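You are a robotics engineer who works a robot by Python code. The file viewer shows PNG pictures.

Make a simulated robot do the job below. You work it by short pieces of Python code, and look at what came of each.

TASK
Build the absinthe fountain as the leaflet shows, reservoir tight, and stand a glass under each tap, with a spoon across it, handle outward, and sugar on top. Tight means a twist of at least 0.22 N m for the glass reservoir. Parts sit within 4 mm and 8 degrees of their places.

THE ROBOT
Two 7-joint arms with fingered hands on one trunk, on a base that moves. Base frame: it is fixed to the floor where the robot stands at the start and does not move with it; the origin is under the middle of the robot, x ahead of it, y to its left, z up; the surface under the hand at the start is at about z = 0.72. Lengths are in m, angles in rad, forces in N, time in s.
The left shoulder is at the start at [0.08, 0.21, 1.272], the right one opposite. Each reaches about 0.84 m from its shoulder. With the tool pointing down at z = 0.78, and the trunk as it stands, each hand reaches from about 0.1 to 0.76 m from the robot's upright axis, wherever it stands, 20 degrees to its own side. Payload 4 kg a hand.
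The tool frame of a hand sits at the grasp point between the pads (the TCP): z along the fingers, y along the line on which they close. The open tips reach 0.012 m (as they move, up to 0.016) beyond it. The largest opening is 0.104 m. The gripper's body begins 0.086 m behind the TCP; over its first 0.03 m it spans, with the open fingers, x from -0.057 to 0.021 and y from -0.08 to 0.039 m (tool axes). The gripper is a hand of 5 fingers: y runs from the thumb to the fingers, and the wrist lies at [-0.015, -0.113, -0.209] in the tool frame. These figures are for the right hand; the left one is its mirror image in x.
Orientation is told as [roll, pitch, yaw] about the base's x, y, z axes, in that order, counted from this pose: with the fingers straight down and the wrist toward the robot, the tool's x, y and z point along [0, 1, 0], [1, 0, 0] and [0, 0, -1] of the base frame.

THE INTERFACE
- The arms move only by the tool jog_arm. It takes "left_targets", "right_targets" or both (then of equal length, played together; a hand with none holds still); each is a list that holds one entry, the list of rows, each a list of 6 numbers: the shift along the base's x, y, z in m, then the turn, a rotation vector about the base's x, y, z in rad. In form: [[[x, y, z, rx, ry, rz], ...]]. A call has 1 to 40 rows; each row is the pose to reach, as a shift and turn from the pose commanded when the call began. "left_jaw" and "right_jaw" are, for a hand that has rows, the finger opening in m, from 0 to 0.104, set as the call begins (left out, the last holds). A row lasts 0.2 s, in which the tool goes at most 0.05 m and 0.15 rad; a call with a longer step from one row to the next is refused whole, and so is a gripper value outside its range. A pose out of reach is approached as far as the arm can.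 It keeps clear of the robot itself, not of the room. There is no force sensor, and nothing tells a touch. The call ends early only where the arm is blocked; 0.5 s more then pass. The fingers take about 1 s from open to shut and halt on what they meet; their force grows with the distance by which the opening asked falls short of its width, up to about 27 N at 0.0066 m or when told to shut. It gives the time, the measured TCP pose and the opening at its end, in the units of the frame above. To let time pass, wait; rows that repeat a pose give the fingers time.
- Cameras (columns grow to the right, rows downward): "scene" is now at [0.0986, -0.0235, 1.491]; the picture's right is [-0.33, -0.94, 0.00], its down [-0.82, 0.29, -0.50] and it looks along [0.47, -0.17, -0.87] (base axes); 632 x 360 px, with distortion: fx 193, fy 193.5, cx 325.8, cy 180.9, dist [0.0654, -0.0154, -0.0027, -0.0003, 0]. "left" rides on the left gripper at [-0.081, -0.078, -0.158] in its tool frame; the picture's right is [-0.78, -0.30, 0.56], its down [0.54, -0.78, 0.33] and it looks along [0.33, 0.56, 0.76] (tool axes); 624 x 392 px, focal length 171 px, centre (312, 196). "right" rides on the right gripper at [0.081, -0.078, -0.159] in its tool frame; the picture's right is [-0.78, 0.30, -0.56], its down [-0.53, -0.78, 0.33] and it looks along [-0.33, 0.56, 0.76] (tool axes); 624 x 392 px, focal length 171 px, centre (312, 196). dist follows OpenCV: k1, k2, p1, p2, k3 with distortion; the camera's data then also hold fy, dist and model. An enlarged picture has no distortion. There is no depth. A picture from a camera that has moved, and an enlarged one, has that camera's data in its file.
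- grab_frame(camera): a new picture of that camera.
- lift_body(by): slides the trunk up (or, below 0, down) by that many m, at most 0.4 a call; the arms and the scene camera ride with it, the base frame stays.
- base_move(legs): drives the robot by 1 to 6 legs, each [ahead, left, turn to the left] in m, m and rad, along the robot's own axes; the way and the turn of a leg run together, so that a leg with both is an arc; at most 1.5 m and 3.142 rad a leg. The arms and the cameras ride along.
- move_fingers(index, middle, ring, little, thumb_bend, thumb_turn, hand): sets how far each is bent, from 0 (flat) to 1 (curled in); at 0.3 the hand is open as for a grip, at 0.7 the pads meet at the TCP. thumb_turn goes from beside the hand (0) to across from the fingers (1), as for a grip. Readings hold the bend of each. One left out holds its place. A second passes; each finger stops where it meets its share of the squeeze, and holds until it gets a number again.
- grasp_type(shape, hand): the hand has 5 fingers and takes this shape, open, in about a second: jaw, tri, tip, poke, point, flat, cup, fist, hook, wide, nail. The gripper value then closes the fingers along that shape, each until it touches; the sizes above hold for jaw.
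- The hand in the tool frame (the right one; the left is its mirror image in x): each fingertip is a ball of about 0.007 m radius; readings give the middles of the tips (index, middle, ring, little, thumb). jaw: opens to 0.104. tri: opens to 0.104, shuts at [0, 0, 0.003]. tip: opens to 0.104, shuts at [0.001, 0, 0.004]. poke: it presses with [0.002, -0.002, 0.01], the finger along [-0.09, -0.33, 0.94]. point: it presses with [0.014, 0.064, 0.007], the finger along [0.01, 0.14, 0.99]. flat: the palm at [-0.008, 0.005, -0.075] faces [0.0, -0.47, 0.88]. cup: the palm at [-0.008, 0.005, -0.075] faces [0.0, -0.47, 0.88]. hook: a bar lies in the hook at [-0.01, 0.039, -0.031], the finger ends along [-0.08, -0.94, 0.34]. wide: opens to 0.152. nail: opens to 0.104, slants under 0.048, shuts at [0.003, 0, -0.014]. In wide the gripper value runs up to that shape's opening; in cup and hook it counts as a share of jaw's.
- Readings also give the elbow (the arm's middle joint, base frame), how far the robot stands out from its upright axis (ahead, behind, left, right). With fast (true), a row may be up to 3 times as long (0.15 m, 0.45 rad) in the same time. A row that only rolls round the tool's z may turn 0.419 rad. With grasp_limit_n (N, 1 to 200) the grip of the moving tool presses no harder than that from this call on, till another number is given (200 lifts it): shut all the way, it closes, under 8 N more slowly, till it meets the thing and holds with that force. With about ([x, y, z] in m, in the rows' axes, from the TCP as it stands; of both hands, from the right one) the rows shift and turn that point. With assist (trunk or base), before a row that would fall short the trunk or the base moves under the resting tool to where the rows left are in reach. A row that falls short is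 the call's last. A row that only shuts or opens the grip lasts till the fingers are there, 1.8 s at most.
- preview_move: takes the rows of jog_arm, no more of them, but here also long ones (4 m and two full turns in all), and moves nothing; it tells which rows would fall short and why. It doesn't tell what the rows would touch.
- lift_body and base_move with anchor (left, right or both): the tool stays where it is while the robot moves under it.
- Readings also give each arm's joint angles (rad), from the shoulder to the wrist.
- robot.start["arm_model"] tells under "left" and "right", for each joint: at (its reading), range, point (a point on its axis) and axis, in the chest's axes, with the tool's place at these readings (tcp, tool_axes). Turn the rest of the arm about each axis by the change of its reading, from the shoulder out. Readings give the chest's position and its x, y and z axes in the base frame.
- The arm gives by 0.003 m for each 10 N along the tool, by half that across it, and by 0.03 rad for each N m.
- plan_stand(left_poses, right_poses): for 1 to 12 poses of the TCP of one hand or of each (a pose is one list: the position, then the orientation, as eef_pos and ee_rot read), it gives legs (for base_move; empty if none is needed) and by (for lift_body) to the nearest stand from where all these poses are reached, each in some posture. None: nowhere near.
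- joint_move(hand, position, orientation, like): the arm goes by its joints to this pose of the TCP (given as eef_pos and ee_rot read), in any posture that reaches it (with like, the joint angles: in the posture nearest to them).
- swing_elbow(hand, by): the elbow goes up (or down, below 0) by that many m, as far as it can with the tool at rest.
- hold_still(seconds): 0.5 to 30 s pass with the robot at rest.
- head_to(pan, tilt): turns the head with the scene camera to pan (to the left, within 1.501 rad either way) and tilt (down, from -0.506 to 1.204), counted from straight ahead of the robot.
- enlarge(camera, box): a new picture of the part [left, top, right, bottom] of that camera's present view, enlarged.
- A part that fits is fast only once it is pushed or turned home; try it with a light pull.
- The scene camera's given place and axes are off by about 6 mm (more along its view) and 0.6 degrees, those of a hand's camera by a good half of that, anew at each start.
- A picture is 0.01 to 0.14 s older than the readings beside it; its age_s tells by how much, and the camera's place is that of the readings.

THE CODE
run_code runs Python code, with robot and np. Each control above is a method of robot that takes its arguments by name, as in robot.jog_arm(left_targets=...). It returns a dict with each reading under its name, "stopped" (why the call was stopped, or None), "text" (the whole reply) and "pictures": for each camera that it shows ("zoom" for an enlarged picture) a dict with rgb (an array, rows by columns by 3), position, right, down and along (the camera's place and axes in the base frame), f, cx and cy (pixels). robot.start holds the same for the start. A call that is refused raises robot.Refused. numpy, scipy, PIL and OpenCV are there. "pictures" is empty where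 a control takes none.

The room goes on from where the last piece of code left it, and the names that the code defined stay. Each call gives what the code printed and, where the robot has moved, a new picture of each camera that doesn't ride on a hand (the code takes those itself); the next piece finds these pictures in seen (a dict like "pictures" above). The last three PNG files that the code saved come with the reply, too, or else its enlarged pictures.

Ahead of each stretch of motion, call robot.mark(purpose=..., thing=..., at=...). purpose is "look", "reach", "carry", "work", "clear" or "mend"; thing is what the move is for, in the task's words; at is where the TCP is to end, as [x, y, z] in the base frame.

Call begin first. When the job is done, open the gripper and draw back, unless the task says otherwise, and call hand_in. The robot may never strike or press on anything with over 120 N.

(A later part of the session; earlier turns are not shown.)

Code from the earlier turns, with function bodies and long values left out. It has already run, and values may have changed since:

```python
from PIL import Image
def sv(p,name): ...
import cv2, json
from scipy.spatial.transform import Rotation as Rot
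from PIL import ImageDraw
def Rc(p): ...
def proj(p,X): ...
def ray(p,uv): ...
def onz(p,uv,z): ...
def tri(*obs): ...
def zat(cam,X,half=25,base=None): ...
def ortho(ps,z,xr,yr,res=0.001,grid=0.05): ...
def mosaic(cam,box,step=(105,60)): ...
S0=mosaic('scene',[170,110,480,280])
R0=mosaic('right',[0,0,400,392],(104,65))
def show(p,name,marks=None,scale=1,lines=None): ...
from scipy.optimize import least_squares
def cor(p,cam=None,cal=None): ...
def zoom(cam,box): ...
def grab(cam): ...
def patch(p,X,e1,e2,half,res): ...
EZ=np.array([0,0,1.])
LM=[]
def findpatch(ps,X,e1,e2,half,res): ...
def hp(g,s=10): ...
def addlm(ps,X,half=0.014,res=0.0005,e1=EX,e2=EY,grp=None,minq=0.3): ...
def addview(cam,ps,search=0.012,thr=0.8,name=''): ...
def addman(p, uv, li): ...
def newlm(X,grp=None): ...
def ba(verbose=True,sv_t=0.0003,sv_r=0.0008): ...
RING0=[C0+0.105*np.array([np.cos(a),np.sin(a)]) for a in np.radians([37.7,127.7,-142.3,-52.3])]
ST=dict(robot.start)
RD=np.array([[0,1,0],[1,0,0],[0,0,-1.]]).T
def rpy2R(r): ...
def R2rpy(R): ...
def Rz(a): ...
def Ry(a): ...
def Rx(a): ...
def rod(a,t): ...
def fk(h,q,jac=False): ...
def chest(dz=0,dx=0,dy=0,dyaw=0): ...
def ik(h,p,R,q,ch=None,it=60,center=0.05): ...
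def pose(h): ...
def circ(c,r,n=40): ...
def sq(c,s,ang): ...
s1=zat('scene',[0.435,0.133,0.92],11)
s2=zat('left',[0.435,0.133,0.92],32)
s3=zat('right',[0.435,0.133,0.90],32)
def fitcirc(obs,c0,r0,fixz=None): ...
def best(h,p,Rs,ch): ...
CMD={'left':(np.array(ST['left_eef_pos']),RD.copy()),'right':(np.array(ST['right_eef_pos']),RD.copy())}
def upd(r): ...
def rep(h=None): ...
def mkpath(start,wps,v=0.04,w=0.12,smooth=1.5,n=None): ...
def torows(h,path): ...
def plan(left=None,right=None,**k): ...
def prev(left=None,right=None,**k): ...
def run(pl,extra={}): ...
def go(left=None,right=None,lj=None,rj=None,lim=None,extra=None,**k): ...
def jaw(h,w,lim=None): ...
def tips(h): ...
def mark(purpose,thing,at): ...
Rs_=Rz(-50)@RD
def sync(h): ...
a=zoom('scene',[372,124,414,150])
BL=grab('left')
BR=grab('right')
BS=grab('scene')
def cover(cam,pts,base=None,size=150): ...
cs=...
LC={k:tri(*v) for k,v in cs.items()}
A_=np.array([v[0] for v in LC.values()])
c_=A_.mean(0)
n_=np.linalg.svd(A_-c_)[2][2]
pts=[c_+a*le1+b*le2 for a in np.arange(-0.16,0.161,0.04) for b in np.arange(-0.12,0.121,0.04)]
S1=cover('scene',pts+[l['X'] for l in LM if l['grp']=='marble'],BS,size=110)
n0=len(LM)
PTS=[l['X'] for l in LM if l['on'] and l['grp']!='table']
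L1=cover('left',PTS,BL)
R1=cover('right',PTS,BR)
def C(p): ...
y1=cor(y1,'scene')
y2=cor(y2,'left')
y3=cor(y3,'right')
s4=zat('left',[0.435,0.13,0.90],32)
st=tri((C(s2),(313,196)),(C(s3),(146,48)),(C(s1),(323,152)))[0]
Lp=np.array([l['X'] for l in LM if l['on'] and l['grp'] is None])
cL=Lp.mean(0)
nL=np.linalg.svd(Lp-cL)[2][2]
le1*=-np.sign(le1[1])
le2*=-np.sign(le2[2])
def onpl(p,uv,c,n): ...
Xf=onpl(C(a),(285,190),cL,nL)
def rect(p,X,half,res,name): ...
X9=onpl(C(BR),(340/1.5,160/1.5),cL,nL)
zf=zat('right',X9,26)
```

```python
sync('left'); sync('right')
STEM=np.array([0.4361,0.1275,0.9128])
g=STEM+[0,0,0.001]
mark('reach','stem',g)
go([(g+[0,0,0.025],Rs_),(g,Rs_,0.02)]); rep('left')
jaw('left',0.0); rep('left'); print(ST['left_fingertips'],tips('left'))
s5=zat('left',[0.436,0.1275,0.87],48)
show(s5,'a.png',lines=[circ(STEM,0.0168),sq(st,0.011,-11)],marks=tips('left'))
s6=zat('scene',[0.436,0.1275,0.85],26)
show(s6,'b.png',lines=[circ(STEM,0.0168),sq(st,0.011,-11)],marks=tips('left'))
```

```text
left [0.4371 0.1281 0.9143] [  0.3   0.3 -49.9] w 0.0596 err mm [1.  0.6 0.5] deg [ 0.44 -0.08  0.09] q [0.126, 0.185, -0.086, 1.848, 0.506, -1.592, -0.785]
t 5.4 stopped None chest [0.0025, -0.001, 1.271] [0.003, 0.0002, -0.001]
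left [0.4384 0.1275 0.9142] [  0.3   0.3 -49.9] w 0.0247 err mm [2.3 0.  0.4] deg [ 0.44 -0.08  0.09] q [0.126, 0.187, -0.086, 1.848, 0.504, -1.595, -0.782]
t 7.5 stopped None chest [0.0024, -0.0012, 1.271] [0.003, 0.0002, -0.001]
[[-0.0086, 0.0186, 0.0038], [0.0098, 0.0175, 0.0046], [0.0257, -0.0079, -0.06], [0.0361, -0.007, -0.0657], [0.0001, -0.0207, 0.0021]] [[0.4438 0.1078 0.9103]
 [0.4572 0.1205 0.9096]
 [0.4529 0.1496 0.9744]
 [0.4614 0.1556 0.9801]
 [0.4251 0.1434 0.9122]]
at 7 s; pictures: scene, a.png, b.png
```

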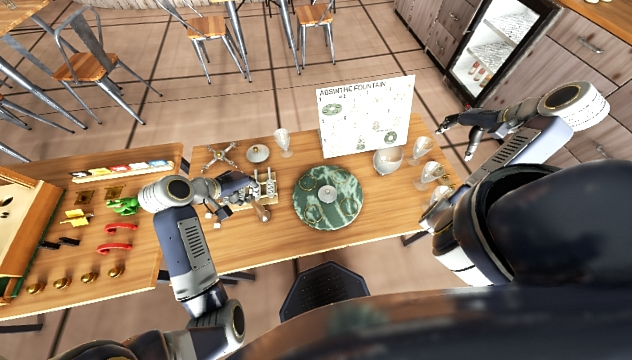

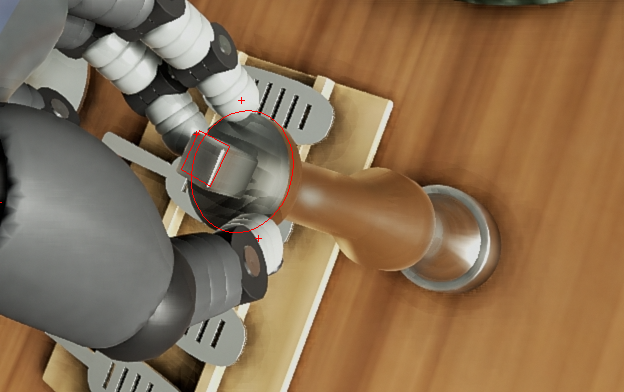

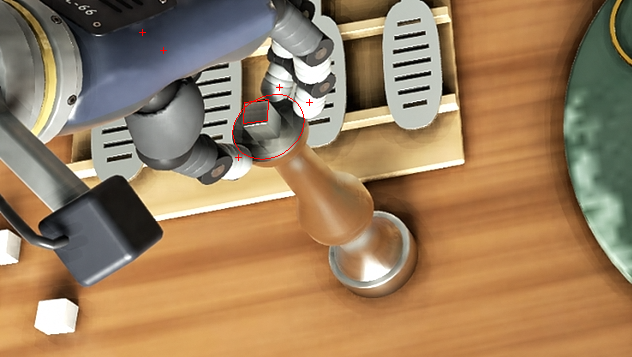

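```python
PEG=np.array([0.4399,-0.1465,0.7693])
Rp=Rz(-45.4)@RD
g0=CMD['left'][0]
tgt=np.array([PEG[0],PEG[1],0.978])
mark('carry','stem',tgt)
go([(g0+[0,0,0.045],Rs_,0.025),([0.438,0.03,0.985],Rz(-48)@RD),(tgt,Rp)]); rep('left'); print(ST['left_fingertips'])
BL=grab('left');BR=grab('right');BS=grab('scene')
f1=zat('left',PEG+[0,0,0.01],24,BL); f2=zat('right',PEG+[0,0,0.02],36,BR); f3=zat('scene',PEG+[0,0,0.02],14,BS)
for f,n in zip([f1,f2,f3],'abc'): show(f,n+'.png',lines=[sq(PEG,0.011,-7.4)])
```

```text
left [ 0.4404 -0.146   0.9787] [  0.1  -0.1 -45.9] w 0.0178 err mm [0.5 0.5 0.7] deg [ 0.04 -0.12 -0.49] q [-0.476, 0.609, -0.365, 1.559, 0.173, -1.477, 0.094]
t 10.2 stopped None chest [0.0032, -0.0011, 1.2716] [0.003, 0.0002, -0.001]
[[-0.0087, 0.0151, 0.0028], [0.0089, 0.0154, 0.0031], [0.0248, -0.0045, -0.065], [0.0365, -0.005, -0.0698], [-0.0013, -0.0146, 0.0007]]
at 10 s; pictures: scene, a.png, b.png, c.png
```

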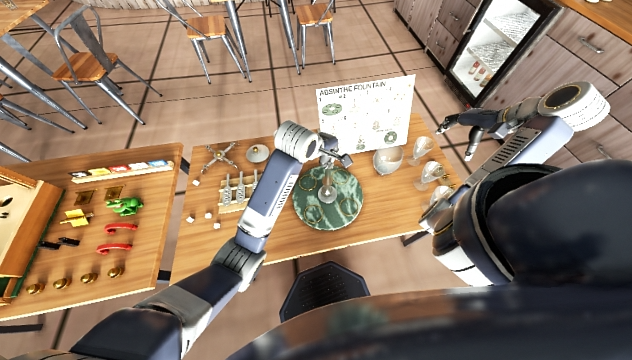

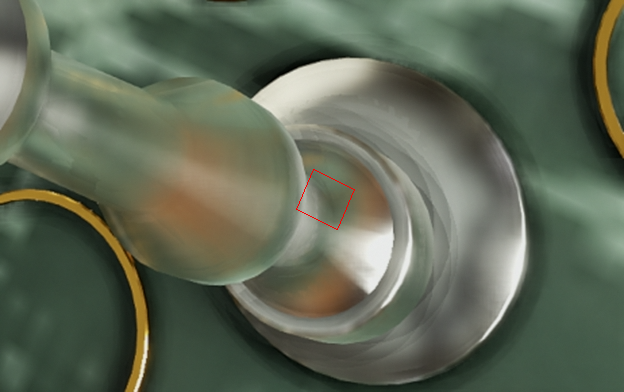

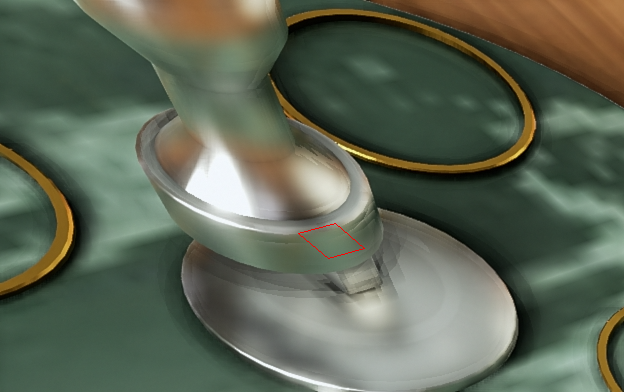

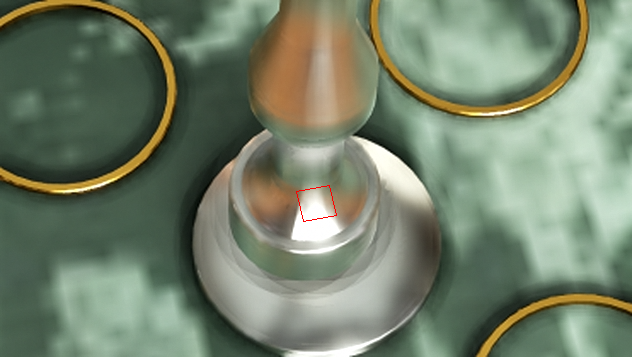

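```python
PTS=[l['X'] for l in LM if l['on'] and l['grp']!='table']
L2=cover('left',PTS,BL); print(addview('left',L2,0.006)); ba()
print('base peg',tri((C(y1),(320,151)),(C(y2),(358,185)),(C(y3),(327,162))))
ft=fitcirc([(C(f1),[(433,250),(420,305),(385,335),(350,343),(425,215)]),(C(f2),[(185,230),(230,258),(290,272),(340,268),(378,245)]),(C(f3),[(231,232),(250,265),(300,281),(350,268),(376,232)])],[0.44,-0.146,0.785],0.024); print(ft)
T0=np.array([0.44,-0.146,0.985])
t1=zat('left',T0,32); t2=zat('right',T0,32); t3=zat('scene',T0,11)
for f,n in zip([t1,t2,t3],'abc'): show(f,n+'.png')
```

```text
90
scene [-4.0817 -3.7798  0.3751 -7.0063 -2.9491  2.1336] +- [1.2 1.7 2.1 1.8 1.3 1.3]
left [ 1.8939 -0.2774 -1.1036  3.3468 -0.8578 -1.6979] +- [1.3 1.  1.8 1.1 1.3 1.2]
right [ 1.0207  0.0646  2.091  -4.8352 -2.5761  5.2959] +- [1.4 1.2 1.9 1.4 1.4 1.3]
obs 435 lm 102 med mrad 0.12602292318639371 90% 0.3620699170464466 {'marble': np.float64(0.7385980217884296), 'spoon': np.float64(0.7383840464354425), 'table': np.float64(0.7251071980759161)} it 9
0 scene  39 0.11 [-0.  0. -0. -0. -0.  0.]
1 left  9 0.16 [-0.1 -0.1 -0.2  0.3  0.   0. ]
2 right  32 0.15 [-0.1  0.2  0.2 -0.8  0.1  0.1]
3 scene  97 0.14 [-0.  -0.1  0.  -0.1 -0.  -0. ]
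4 left  85 0.12 [ 0.1  0.2  0.1 -0.1  0.3  0.4]
5 right  83 0.10 [ 0.1 -0.2 -0.2  0.7 -0.1  0.1]
6 left  90 0.11 [ 0.  -0.1  0.  -0.1 -0.3 -0.4]
base peg (array([ 0.44  , -0.1457,  0.7702]), [0.0004, 0.0005, 0.0003])
(array([ 0.4335, -0.1383,  0.7803,  0.0241]), array([-0.2,  0.7,  0.5,  0.1, -0.9, -0.8, -0.2,  0.1, -0. ,  0.1, -0.6,  0.4, -0.3,  0.5,  0.5, -0. ]))
at 10 s; pictures: a.png, b.png, c.png
```

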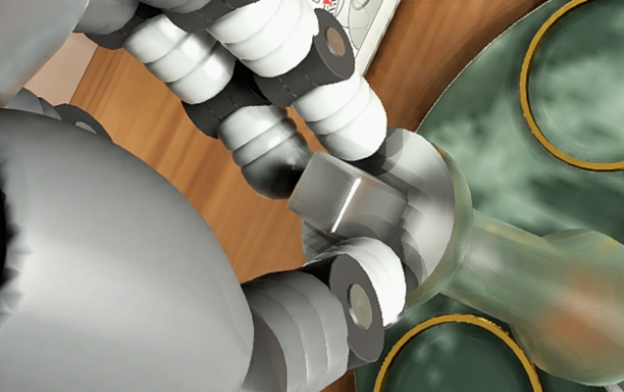

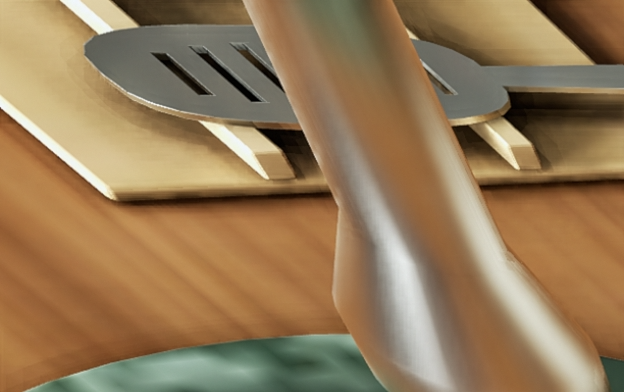

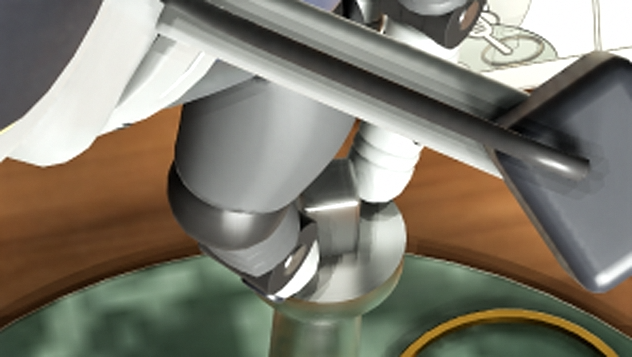

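```python
f0=fitcirc([(C(s6),[(335,272),(350,290),(378,297),(405,287),(417,265)]),(C(s4),[(603,265),(595,300),(570,325),(545,331),(590,220)])],[0.436,0.128,0.72],0.024); print('foot at start',f0)
print('top at start',tri((C(s2),(313,196)),(C(s3),(146,48)),(C(s1),(323,152)),(C(s4),(246,161))))
cs4=[onz(C(s4),uv,0.9305) for uv in [(239,126),(277,146),(255,197),(217,175)]]
def sqang(cs):
    cs=np.array(cs); e=np.roll(cs,-1,0)-cs; a=np.degrees(np.arctan2(e[:,1],e[:,0])); return np.round((a+45)%90-45,1),np.round(np.linalg.norm(e,axis=1)*1000,1),cs.mean(0)
print(sqang(cs4))
print(tri((C(t1),(362,177)),(C(t3),(357,203))),tri((C(t1),(335,232)),(C(t3),(303,208))))
for z in (0.988,0.990,0.992):
    print(z,sqang([onz(C(t1),uv,z) for uv in [(316,152),(362,177),(335,232),(289,205)]]))
# rings
def ringfit(ps,c0,z):
    im=np.array(ortho(ps,z,(c0[0]-0.05,c0[0]+0.05),(c0[1]-0.05,c0[1]+0.05),res=0.00025,grid=0)).astype(int)
    m=(im[...,0]>im[...,2]+50)&(im[...,0]>im[...,1]+12)
    i,j=np.nonzero(m); x=c0[0]+0.05-i*0.00025; y=c0[1]+0.05-j*0.00025; k=abs(np.hypot(x-c0[0],y-c0[1])-0.038)<0.006; x=x[k];y=y[k]
    s=least_squares(lambda c:np.hypot(x-c[0],y-c[1])-c[2],[c0[0],c0[1],0.038],loss='soft_l1',f_scale=0.001); return s.x
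RG=[]
for c in RING0:
    rs=[ringfit([C(p) for p in ps],c+[-0.001,-0.002],0.740) for ps in (S0,R0,R1)]; print(np.array(rs).ravel()); RG.append(np.mean(rs[:2],0)[:2])
RG=np.array(RG); cen=RG.mean(0); print(cen,np.linalg.norm(RG-cen,axis=1),np.degrees(np.arctan2(*(RG-cen).T[::-1])))
```

```text
foot at start (array([0.4384, 0.1279, 0.7217, 0.0256]), array([ 0.8, -0.5,  0.1,  1.4, -0.8, -0.4, -0.1, -0. , -0.6,  0.1,  0. ]))
top at start (array([0.4358, 0.1277, 0.9305]), [0.0006, 0.0006, 0.0003, 0.0001])
(array([-11.5, -10.1, -11.5, -10.8]), array([10.6, 11.4, 10.8, 11.4]), array([0.4355, 0.1277, 0.9305]))
(array([ 0.4296, -0.1513,  0.9873]), [0.0001, 0.0001]) (array([ 0.4325, -0.141 ,  0.9861]), [0.0004, 0.0004])
0.988 (array([-8.3, -9. , -7.7, -9.9]), array([11.3, 10.4, 11.5, 10.5]), array([ 0.4355, -0.147 ,  0.988 ]))
0.99 (array([-8.3, -9. , -7.7, -9.9]), array([11.2, 10.2, 11.3, 10.4]), array([ 0.434, -0.147,  0.99 ]))
0.992 (array([-8.3, -9. , -7.7, -9.9]), array([11. , 10.1, 11.2, 10.2]), array([ 0.4325, -0.147 ,  0.992 ]))
[ 0.5243 -0.0826  0.0372  0.5248 -0.0817  0.0373  0.5238 -0.0824  0.0373]
[ 0.3774 -0.0623  0.0372  0.3775 -0.0615  0.0373  0.3771 -0.0622  0.0372]
[ 0.3573 -0.2093  0.0371  0.3573 -0.2088  0.0373  0.3568 -0.209   0.0372]
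[ 0.5039 -0.2294  0.0372  0.5045 -0.229   0.0373  0.5035 -0.2294  0.0372]
[ 0.4409 -0.1456] [0.105  0.105  0.1049 0.1049] [  37.1616  127.1601 -142.7864  -52.8681]
at 10 s; pictures: none, as the robot has not moved
```

```python
ft2=fitcirc([(C(f1),[(393,230),(380,285),(330,316),(270,305),(372,170),(320,140)]),(C(f2),[(155,140),(205,200),(280,220),(335,205),(350,180),(335,150)]),(C(f3),[(243,185),(262,225),(303,241),(345,226),(368,185),(350,148),(262,150)])],[0.434,-0.138,0.80],0.02); print(ft2)
Ls=[circ(ft2[0][:3],ft2[0][3]),circ(ft[0][:3],ft[0][3])]
for f,n in zip([f1,f2,f3],'abc'): show(C(f),n+'.png',lines=Ls,scale=1.5)
```

```text
(array([ 0.4335, -0.1394,  0.8002,  0.0198]), array([-0. ,  0.7,  0.5,  0.4,  0.3, -0.2,  0.2, -0.6,  0.4, -0.2,  0.6,  1.4, -0.4, -0.3, -0.1, -0.6,  0. , -0.6, -1.6,  0. ]))
at 10 s; pictures: a.png, b.png, c.png
```

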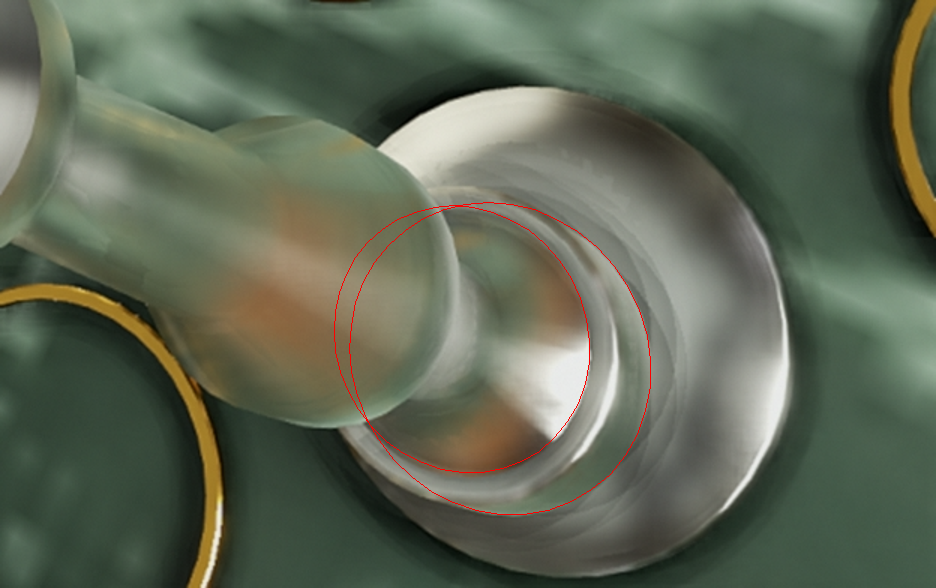

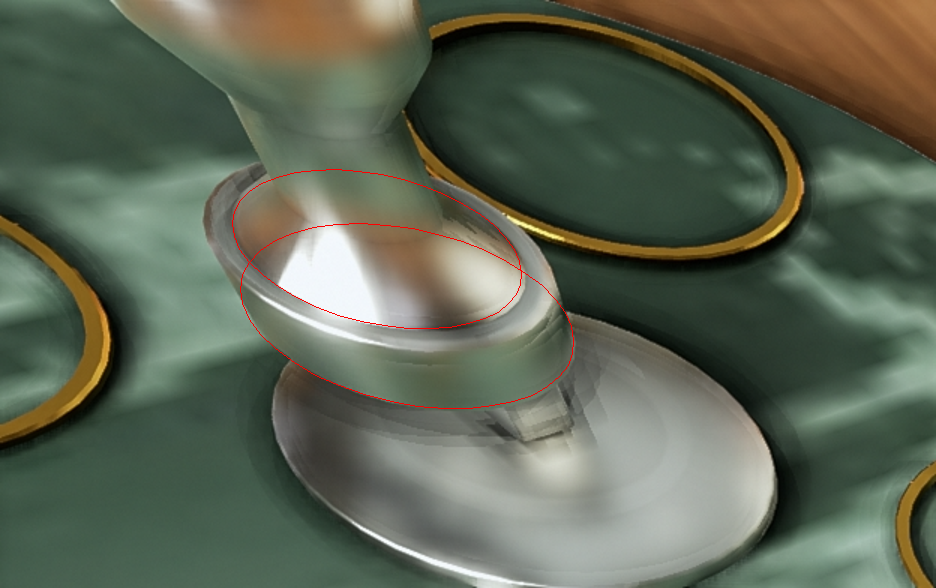

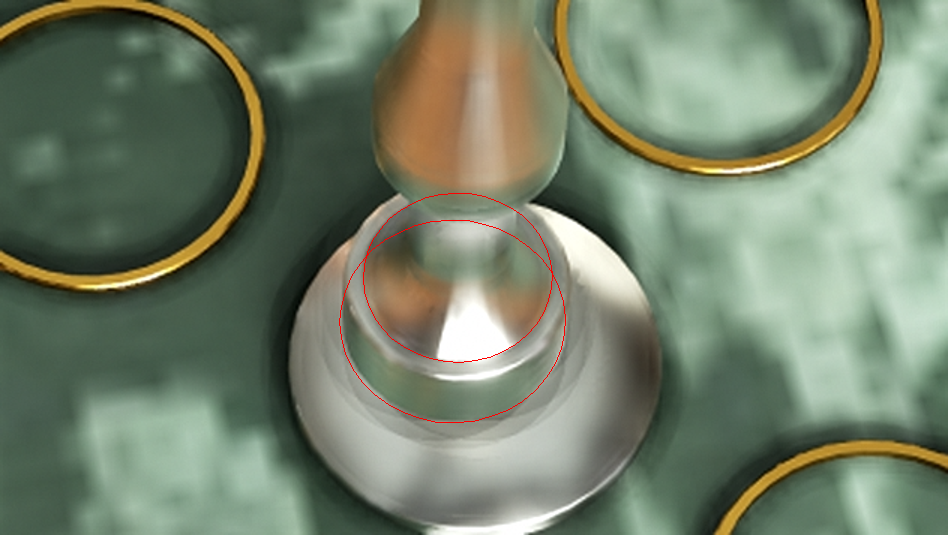

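```python
def align(a,b):
    a=a/np.linalg.norm(a); b=b/np.linalg.norm(b); v=np.cross(a,b); s=np.linalg.norm(v)
    return np.eye(3) if s<1e-9 else Rot.from_rotvec(v/s*np.arctan2(s,a@b)).as_matrix()
def delta(h,dR,frm,to):
    # rigid move of the held thing: point frm -> to, turned by dR; applied to the commanded pose
    p,R=pose(h); p2=np.array(to)+dR@(p-np.array(frm)); return (CMD[h][0]+(p2-p),dR@CMD[h][1])
CEN=np.array([0.4405,-0.1457,0]); ANG=-7.8
foot=np.array([0.4335,-0.1385,0.7803]); top=np.array([0.4345,-0.147,0.989])
dR=Rz(0.9)@align(top-foot,EZ)
w=delta('left',dR,foot,[CEN[0],CEN[1],0.7745])
mark('carry','stem',w[0])
go([w],v=0.01,w=0.03); rep('left')
BL=grab('left');BR=grab('right');BS=grab('scene')
f1=zat('left',PEG+[0,0,0.01],24,BL); f2=zat('right',PEG+[0,0,0.02],36,BR); f3=zat('scene',PEG+[0,0,0.02],14,BS)
Ls=[circ([CEN[0],CEN[1],0.7945],0.0198),circ([CEN[0],CEN[1],0.7745],0.0241)]
for f,n in zip([f1,f2,f3],'abc'): show(f,n+'.png',lines=Ls,scale=1.5)
```

```text
left [ 0.4476 -0.1437  0.973 ] [ -1.1  -1.7 -44.3] w 0.0178 err mm [1.7 1.8 0.6] deg [ 0.35 -0.15  0.2 ] q [-0.464, 0.585, -0.353, 1.557, 0.173, -1.424, 0.098]
t 11.9 stopped None chest [0.0032, -0.0012, 1.2716] [0.003, 0.0002, -0.001]
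at 12 s; pictures: scene, a.png, b.png, c.png
```

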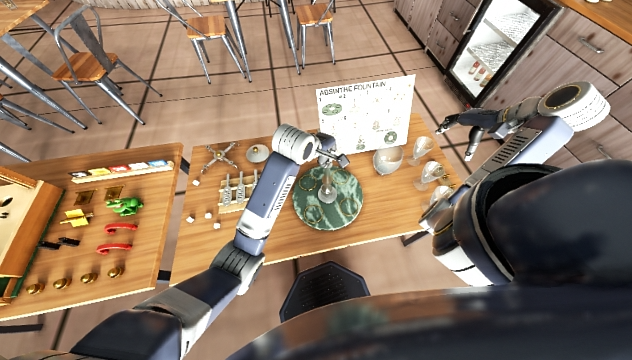

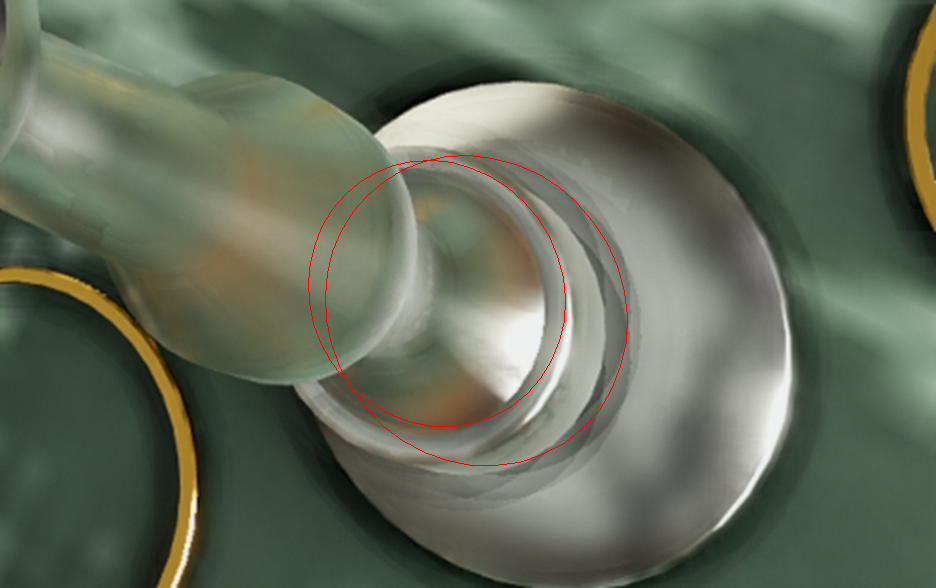

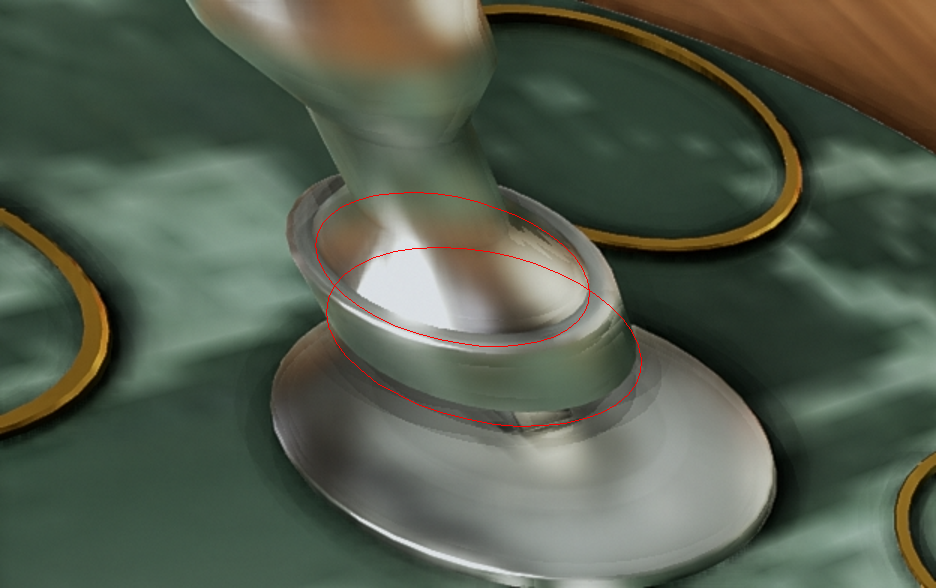

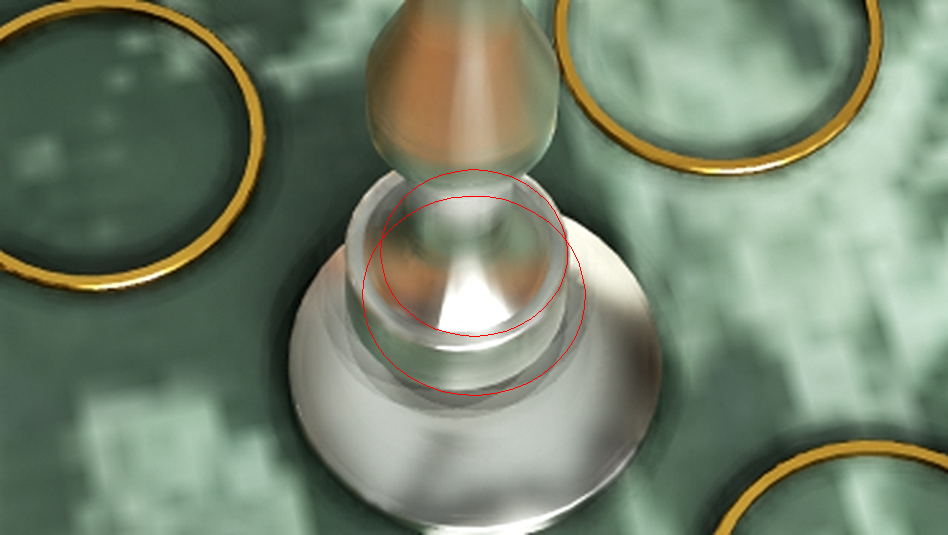

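```python
def D(pts,s=1.5): return [((u+0.5)/s-0.5,(v+0.5)/s-0.5) for u,v in pts]
def fitfix(obs,c0,r):
    s=least_squares(lambda x:np.array([np.linalg.norm(onz(p,uv,x[2])[:2]-x[:2])-r for p,uvs in obs for uv in uvs]),list(c0),x_scale=0.001); return s.x,np.round(s.fun*1000,1)
print(fitfix([(f1,D([(605,320),(585,410),(530,455),(480,470),(590,250)])),(f2,D([(335,330),(400,382),(480,408),(560,407),(615,380),(628,350)])),(f3,D([(350,310),(385,367),(455,391),(525,370),(565,310)]))],[0.442,-0.143,0.775],0.0241))
print(fitfix([(f1,D([(545,310),(525,380),(470,422),(420,428),(520,220)])),(f2,D([(312,230),(360,295),(470,331),(550,318),(578,275)])),(f3,D([(362,250),(390,308),(455,334),(520,312),(552,250)]))],[0.442,-0.143,0.795],0.0198))
t1=zat('left',T0,32); print(sqang([onz(C(t1),uv,0.983) for uv in [(316,152),(362,177),(335,232),(289,205)]])); show(t1,'a.png',scale=1.5)
```

```text
(array([ 0.4423, -0.1429,  0.776 ]), array([-0.3, -0.3, -1. , -1. ,  0.6, -0.5,  0. ,  0.6,  0.1, -0.6, -1.1, -0. ,  0.6,  0.5,  0.1, -0.6]))
(array([ 0.4423, -0.1431,  0.7954]), array([-0.2, -0.4, -1. , -1.4,  0.9, -0.4, -0. ,  0.2, -0.6, -1. ,  0.9,  0.8,  0.7,  0.1, -0.3]))
(array([-7.3, -6.4, -6.6, -7.1]), array([11.1, 10.3, 11.3, 10.4]), array([ 0.4393, -0.1477,  0.983 ]))
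at 12 s; pictures: a.png
```

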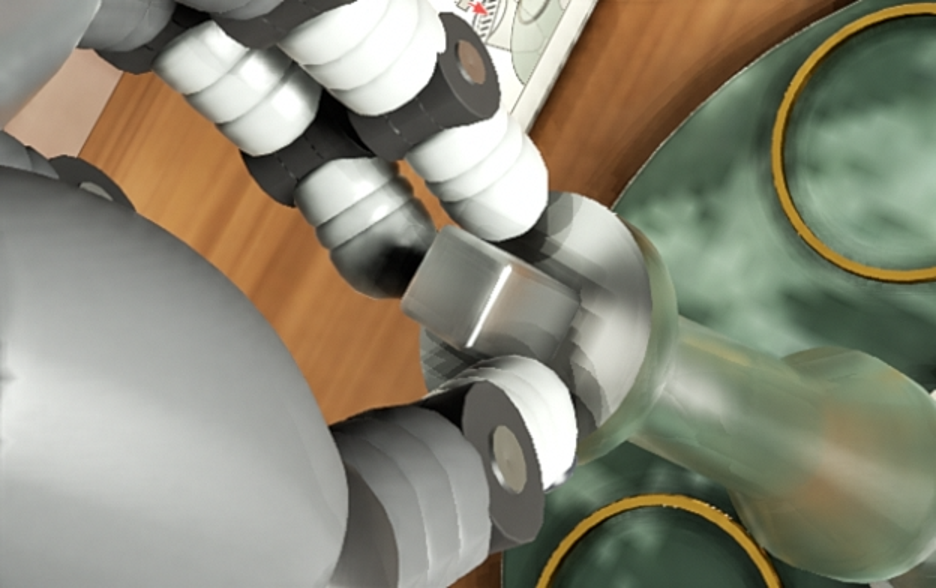

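```python
pH,RH=pose('left'); footH=RH.T@(np.array([0.4423,-0.143,0.7757])-pH)
def held(h,v): p,R=pose(h); return p+R@v
c,R=CMD['left']
go([(c+[-0.0018,-0.0027,-0.001],R),(c+[-0.0018,-0.0027,-0.004],R)],v=0.004); rep('left'); print(held('left',footH))
e=CEN[:2]-held('left',footH)[:2]; print(e)
c,R=CMD['left']
e=np.append(e,0)
go([(c+e,R),(c+e+[0,0,-0.010],R)],v=0.004); rep('left'); print(held('left',footH),ST['left_fingertips'])
f2=zat('right',PEG+[0,0,0.02],36); f3=zat('scene',PEG+[0,0,0.02],14)
zf=held('left',footH)[2]
Ls=[circ([CEN[0],CEN[1],zf+0.02],0.0198),circ([CEN[0],CEN[1],zf],0.0241)]
for f,n in zip([f2,f3],'ab'): show(f,n+'.png',lines=Ls,scale=1.5)
```

```text
left [ 0.4468 -0.1478  0.9696] [ -1.1  -1.6 -44.3] w 0.0178 err mm [2.7 0.4 1.2] deg [ 0.43 -0.07  0.2 ] q [-0.471, 0.581, -0.356, 1.546, 0.168, -1.414, 0.105]
t 12.8 stopped None chest [0.0033, -0.0012, 1.2716] [0.003, 0.0002, -0.001]
[ 0.4412 -0.1468  0.7723]
[-0.0007  0.0011]
left [ 0.4463 -0.1468  0.9671] [ -1.   -2.3 -44.2] w 0.0178 err mm [2.9 0.3 8.7] deg [ 0.03 -0.64  0.26] q [-0.466, 0.571, -0.356, 1.548, 0.166, -1.395, 0.099]
t 14.1 stopped None chest [0.0006, -0.0014, 1.2708] [0.003, 0.0002, -0.001]
[ 0.4427 -0.1472  0.7698] [[-0.0091, 0.0153, 0.0037], [0.0089, 0.0154, 0.0031], [0.0248, -0.0045, -0.065], [0.0365, -0.005, -0.0698], [-0.0013, -0.0146, 0.0007]]
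at 14 s; pictures: scene, a.png, b.png
```

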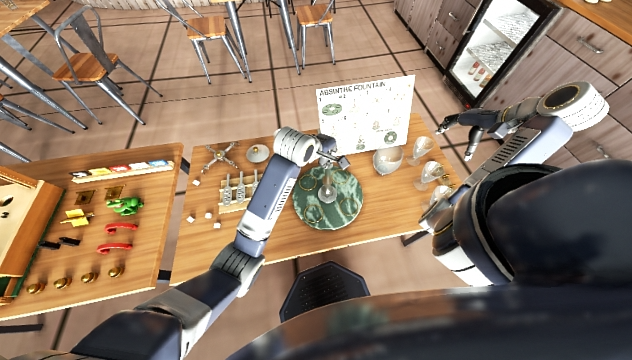

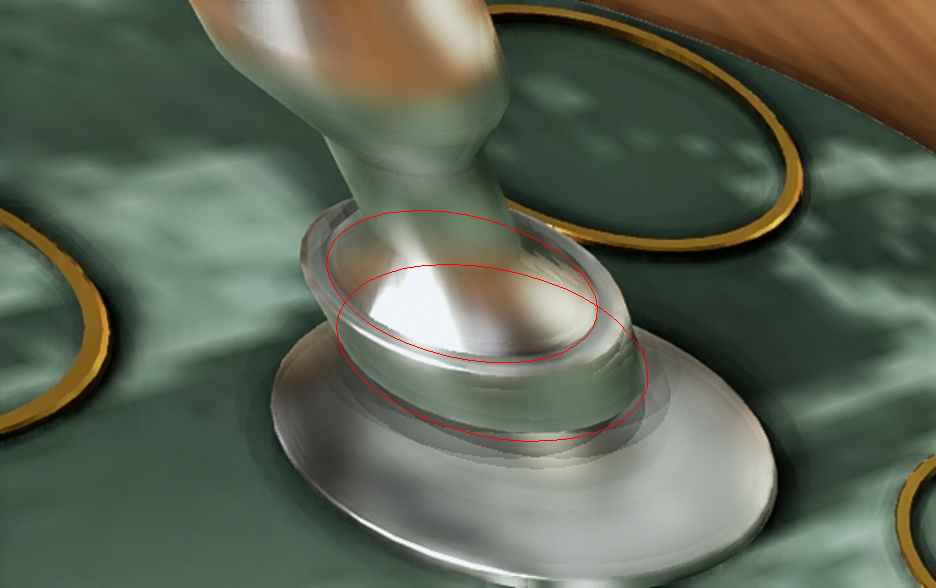

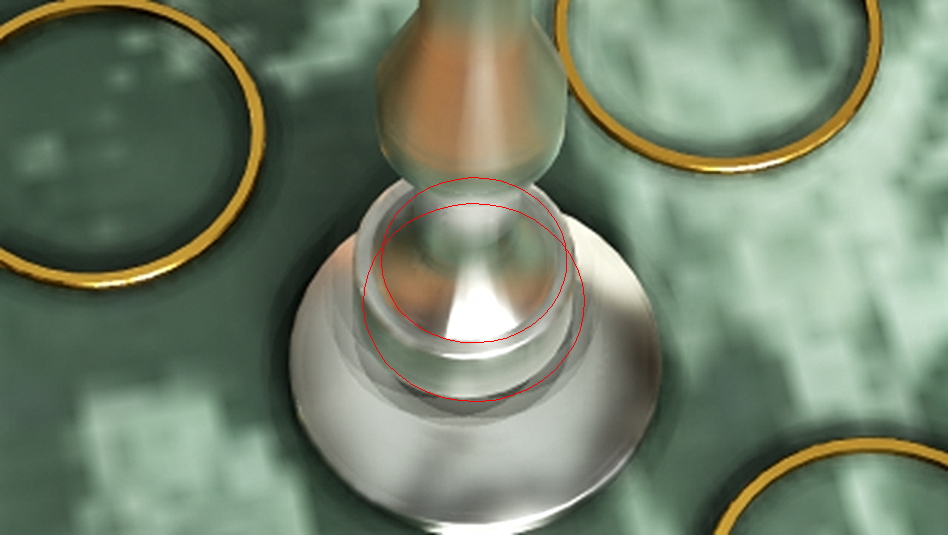

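```python
c,R=CMD['left']
mark('mend','stem',c+[0,0,0.0115])
go([(c+[0,0,0.0115],R)],v=0.006); rep('left'); print(held('left',footH))
BL=grab('left');BR=grab('right');BS=grab('scene')
def footview():
    global f1,f2,f3
    f1=zat('left',PEG+[0,0,0.0],24); f2=zat('right',PEG+[0,0,0.01],36); f3=zat('scene',PEG+[0,0,0.0],14)
footview()
def edgefit(ps,c0,r,arcs=None,srch=0.0025,fixz=True,it=4,verbose=True,pol=None):
    # fit a horizontal circle's centre to the strongest edges near it; arcs: per picture, angle range about the direction to the camera
    c=np.array(c0,float)
    for k in range(it):
        obs=[]
        for pi,p in enumerate(ps):
            g=cv2.GaussianBlur(p['rgb'].astype(np.float32),(0,0),1.0)
            a0=np.arctan2(*(p['position']-c)[[1,0]]); lo,hi=arcs[pi] if arcs else (-180,180)
            A=a0+np.radians(np.arange(lo,hi,3.)); s=np.linspace(-srch,srch,41)/(1 if k<2 else 2)
            P=c+(r+s)[None,:,None]*np.stack([np.cos(A),np.sin(A),0*A],1)[:,None,:]
            uv=proj(p,P).astype(np.float32); pr=cv2.remap(g,uv[...,0],uv[...,1],cv2.INTER_LINEAR)
            gr=np.linalg.norm(np.gradient(pr,axis=1),axis=2); j=gr.argmax(1)
            obs.append((p,[tuple(uv[i,j[i]]) for i in range(len(A)) if 0<j[i]<40]))
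        def f(x):
            z=c[2] if fixz else x[2]
            return np.array([np.linalg.norm(onz(p,uv,z)[:2]-x[:2])-r for p,uvs in obs for uv in uvs])
        s=least_squares(f,c,loss='cauchy',f_scale=0.0003,x_scale=0.001); c=np.array([s.x[0],s.x[1],c[2] if fixz else s.x[2]])
    return c,round(float(np.median(abs(s.fun))*1000),2)
zf=held('left',footH)[2]
def orth1(p,z,c,half,res): return ortho([p],z,(c[0]-half,c[0]+half),(c[1]-half,c[1]+half),res=res,grid=0)
def panel(ps,z,c,half,res,name,circles=(),extra=None):
    ims=[]
    for p in ps:
        im=orth1(p,z,c,half,res); d=ImageDraw.Draw(im); m=half/res
        for r in circles: d.ellipse([m-r/res,m-r/res,m+r/res,m+r/res],outline=(255,0,0))
        d.line([(m-4,m),(m+4,m)],fill=(255,0,0)); d.line([(m,m-4),(m,m+4)],fill=(255,0,0))
        if extra is not None:
            for Ln in extra: d.line([((c[1]+half-q[1])/res,(c[0]+half-q[0])/res) for q in Ln],fill=(0,255,255))
        ims.append(np.array(im))
    Image.fromarray(np.hstack(ims)).save(name)
panel([f1,f2,f3],zf,CEN,0.03,0.000125,'a.png',[0.0241])
panel([f1,f2,f3],zf+0.0195,CEN,0.03,0.000125,'b.png',[0.0198])
panel([f1,f2,f3],0.7405,CEN,0.048,0.0002,'c.png',[0.042])
```

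```text
left [ 0.4457 -0.1465  0.9709] [ -1.2  -1.6 -44.4] w 0.0175 err mm [2.3 0.6 1. ] deg [0.35 0.01 0.08] q [-0.471, 0.578, -0.356, 1.559, 0.166, -1.422, 0.106]
t 15.4 stopped None chest [0.0026, -0.0021, 1.2718] [0.003, 0.0002, -0.001]
[ 0.4398 -0.1458  0.7736]
at 15 s; pictures: scene, a.png, b.png, c.png
```

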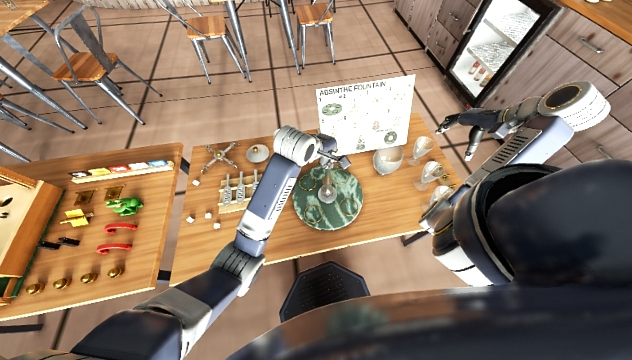

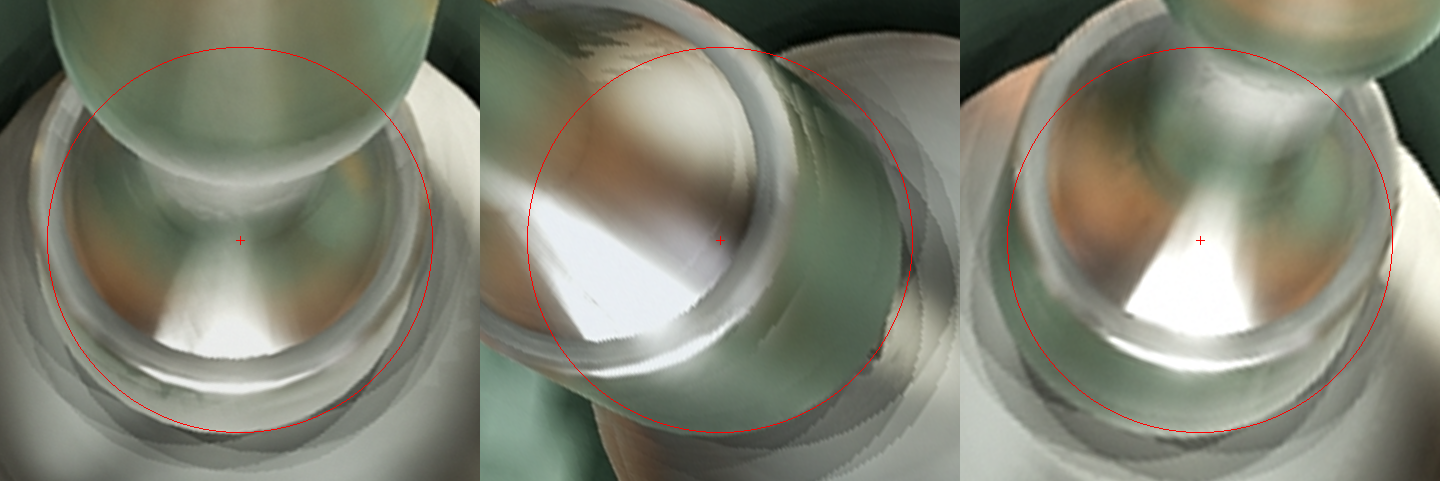

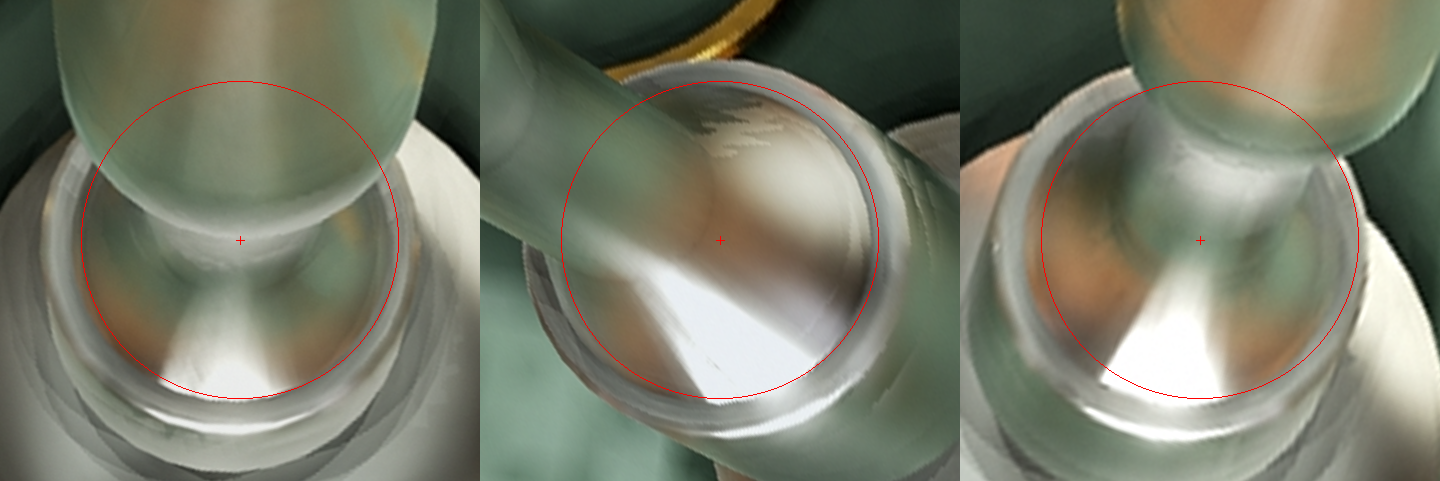

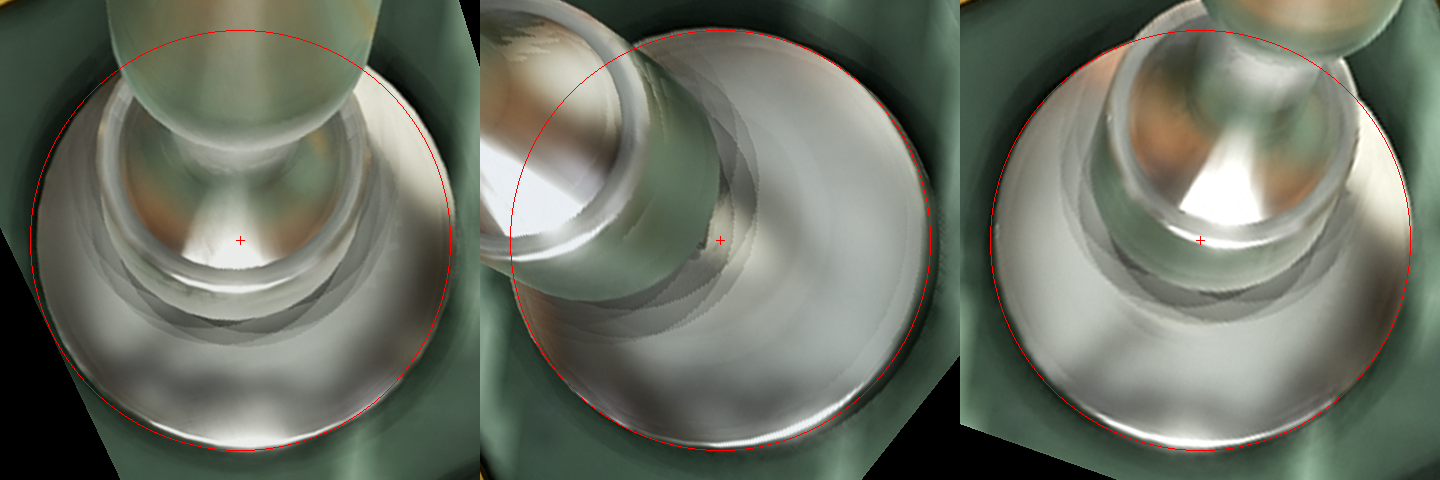

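```python
c,R=CMD['left']
mark('carry','stem',c+[0.0002,-0.0018,-0.0015])
go([(c+[0.0002,-0.0018,-0.0015],R)],v=0.004); rep('left'); print(held('left',footH))
footview(); zf=held('left',footH)[2]
panel([f1,f2,f3],zf+0.0195,CEN,0.03,0.000125,'b.png',[0.0198])
panel([f1,f2,f3],0.7405,CEN,0.048,0.0002,'c.png',[0.042])
```

```text
left [ 0.4458 -0.146   0.9694] [ -1.2  -1.6 -44.4] w 0.0175 err mm [2.2 2.9 1. ] deg [0.35 0.01 0.08] q [-0.471, 0.578, -0.356, 1.552, 0.166, -1.415, 0.106]
t 16.0 stopped None chest [0.0027, -0.0021, 1.2718] [0.003, 0.0002, -0.001]
[ 0.4399 -0.1453  0.7721]
at 16 s; pictures: scene, b.png, c.png
```

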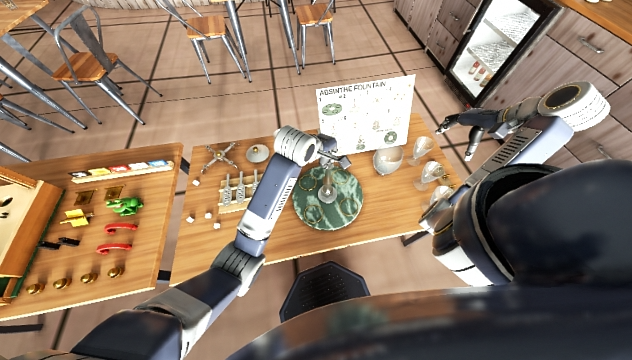

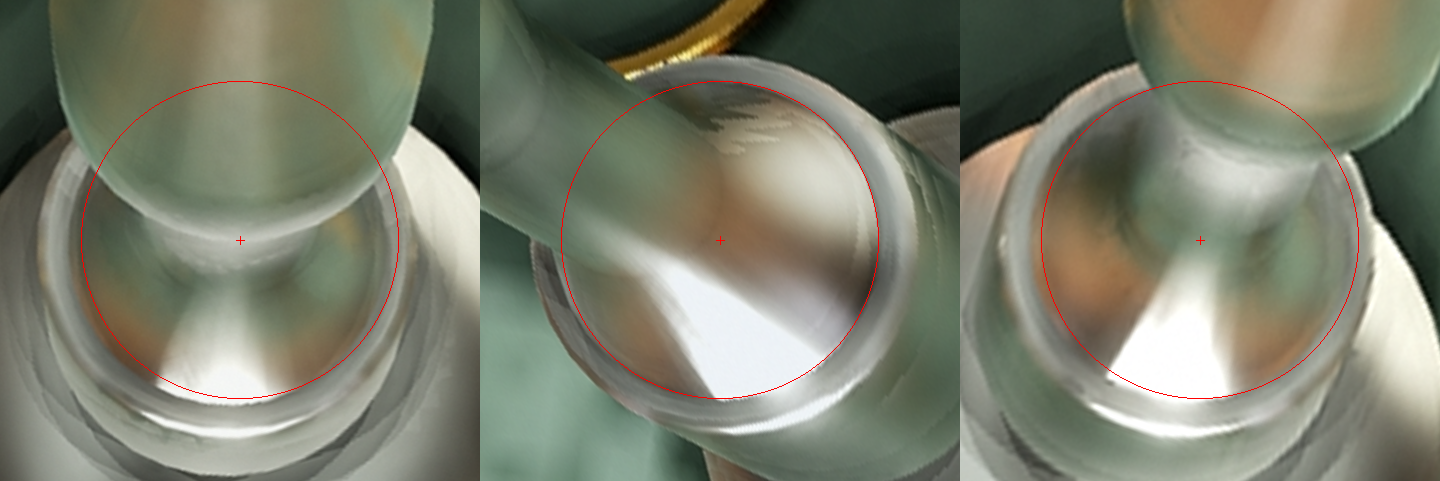

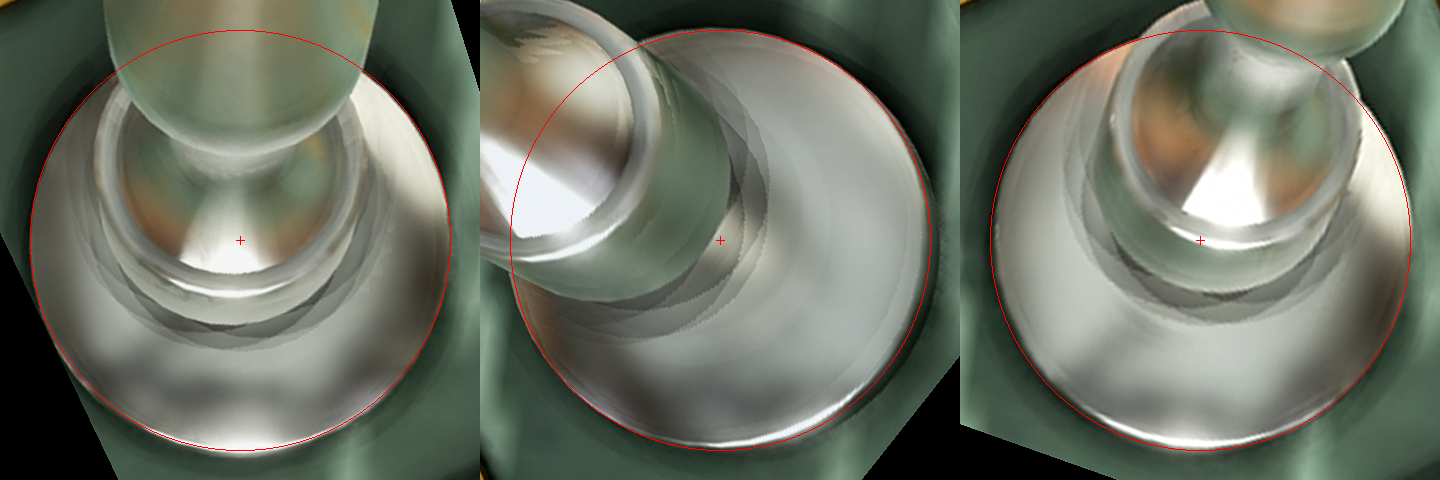

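```python
c,R=CMD['left']
go([(c+[0.0,-0.0014,0],R),(c+[0.0,-0.0014,-0.007],R)],v=0.003); rep('left'); print(held('left',footH))
footview(); zf=held('left',footH)[2]
panel([f1,f2,f3],zf+0.0195,CEN,0.03,0.000125,'b.png',[0.0198])
```

```text
left [ 0.4451 -0.1497  0.9618] [ -1.2  -1.6 -44.4] w 0.0175 err mm [1.5 0.6 0.4] deg [0.35 0.01 0.08] q [-0.475, 0.567, -0.36, 1.538, 0.161, -1.393, 0.106]
t 17.3 stopped None chest [0.0027, -0.0022, 1.2718] [0.003, 0.0002, -0.001]
[ 0.4392 -0.149   0.7645]
at 17 s; pictures: scene, b.png
```

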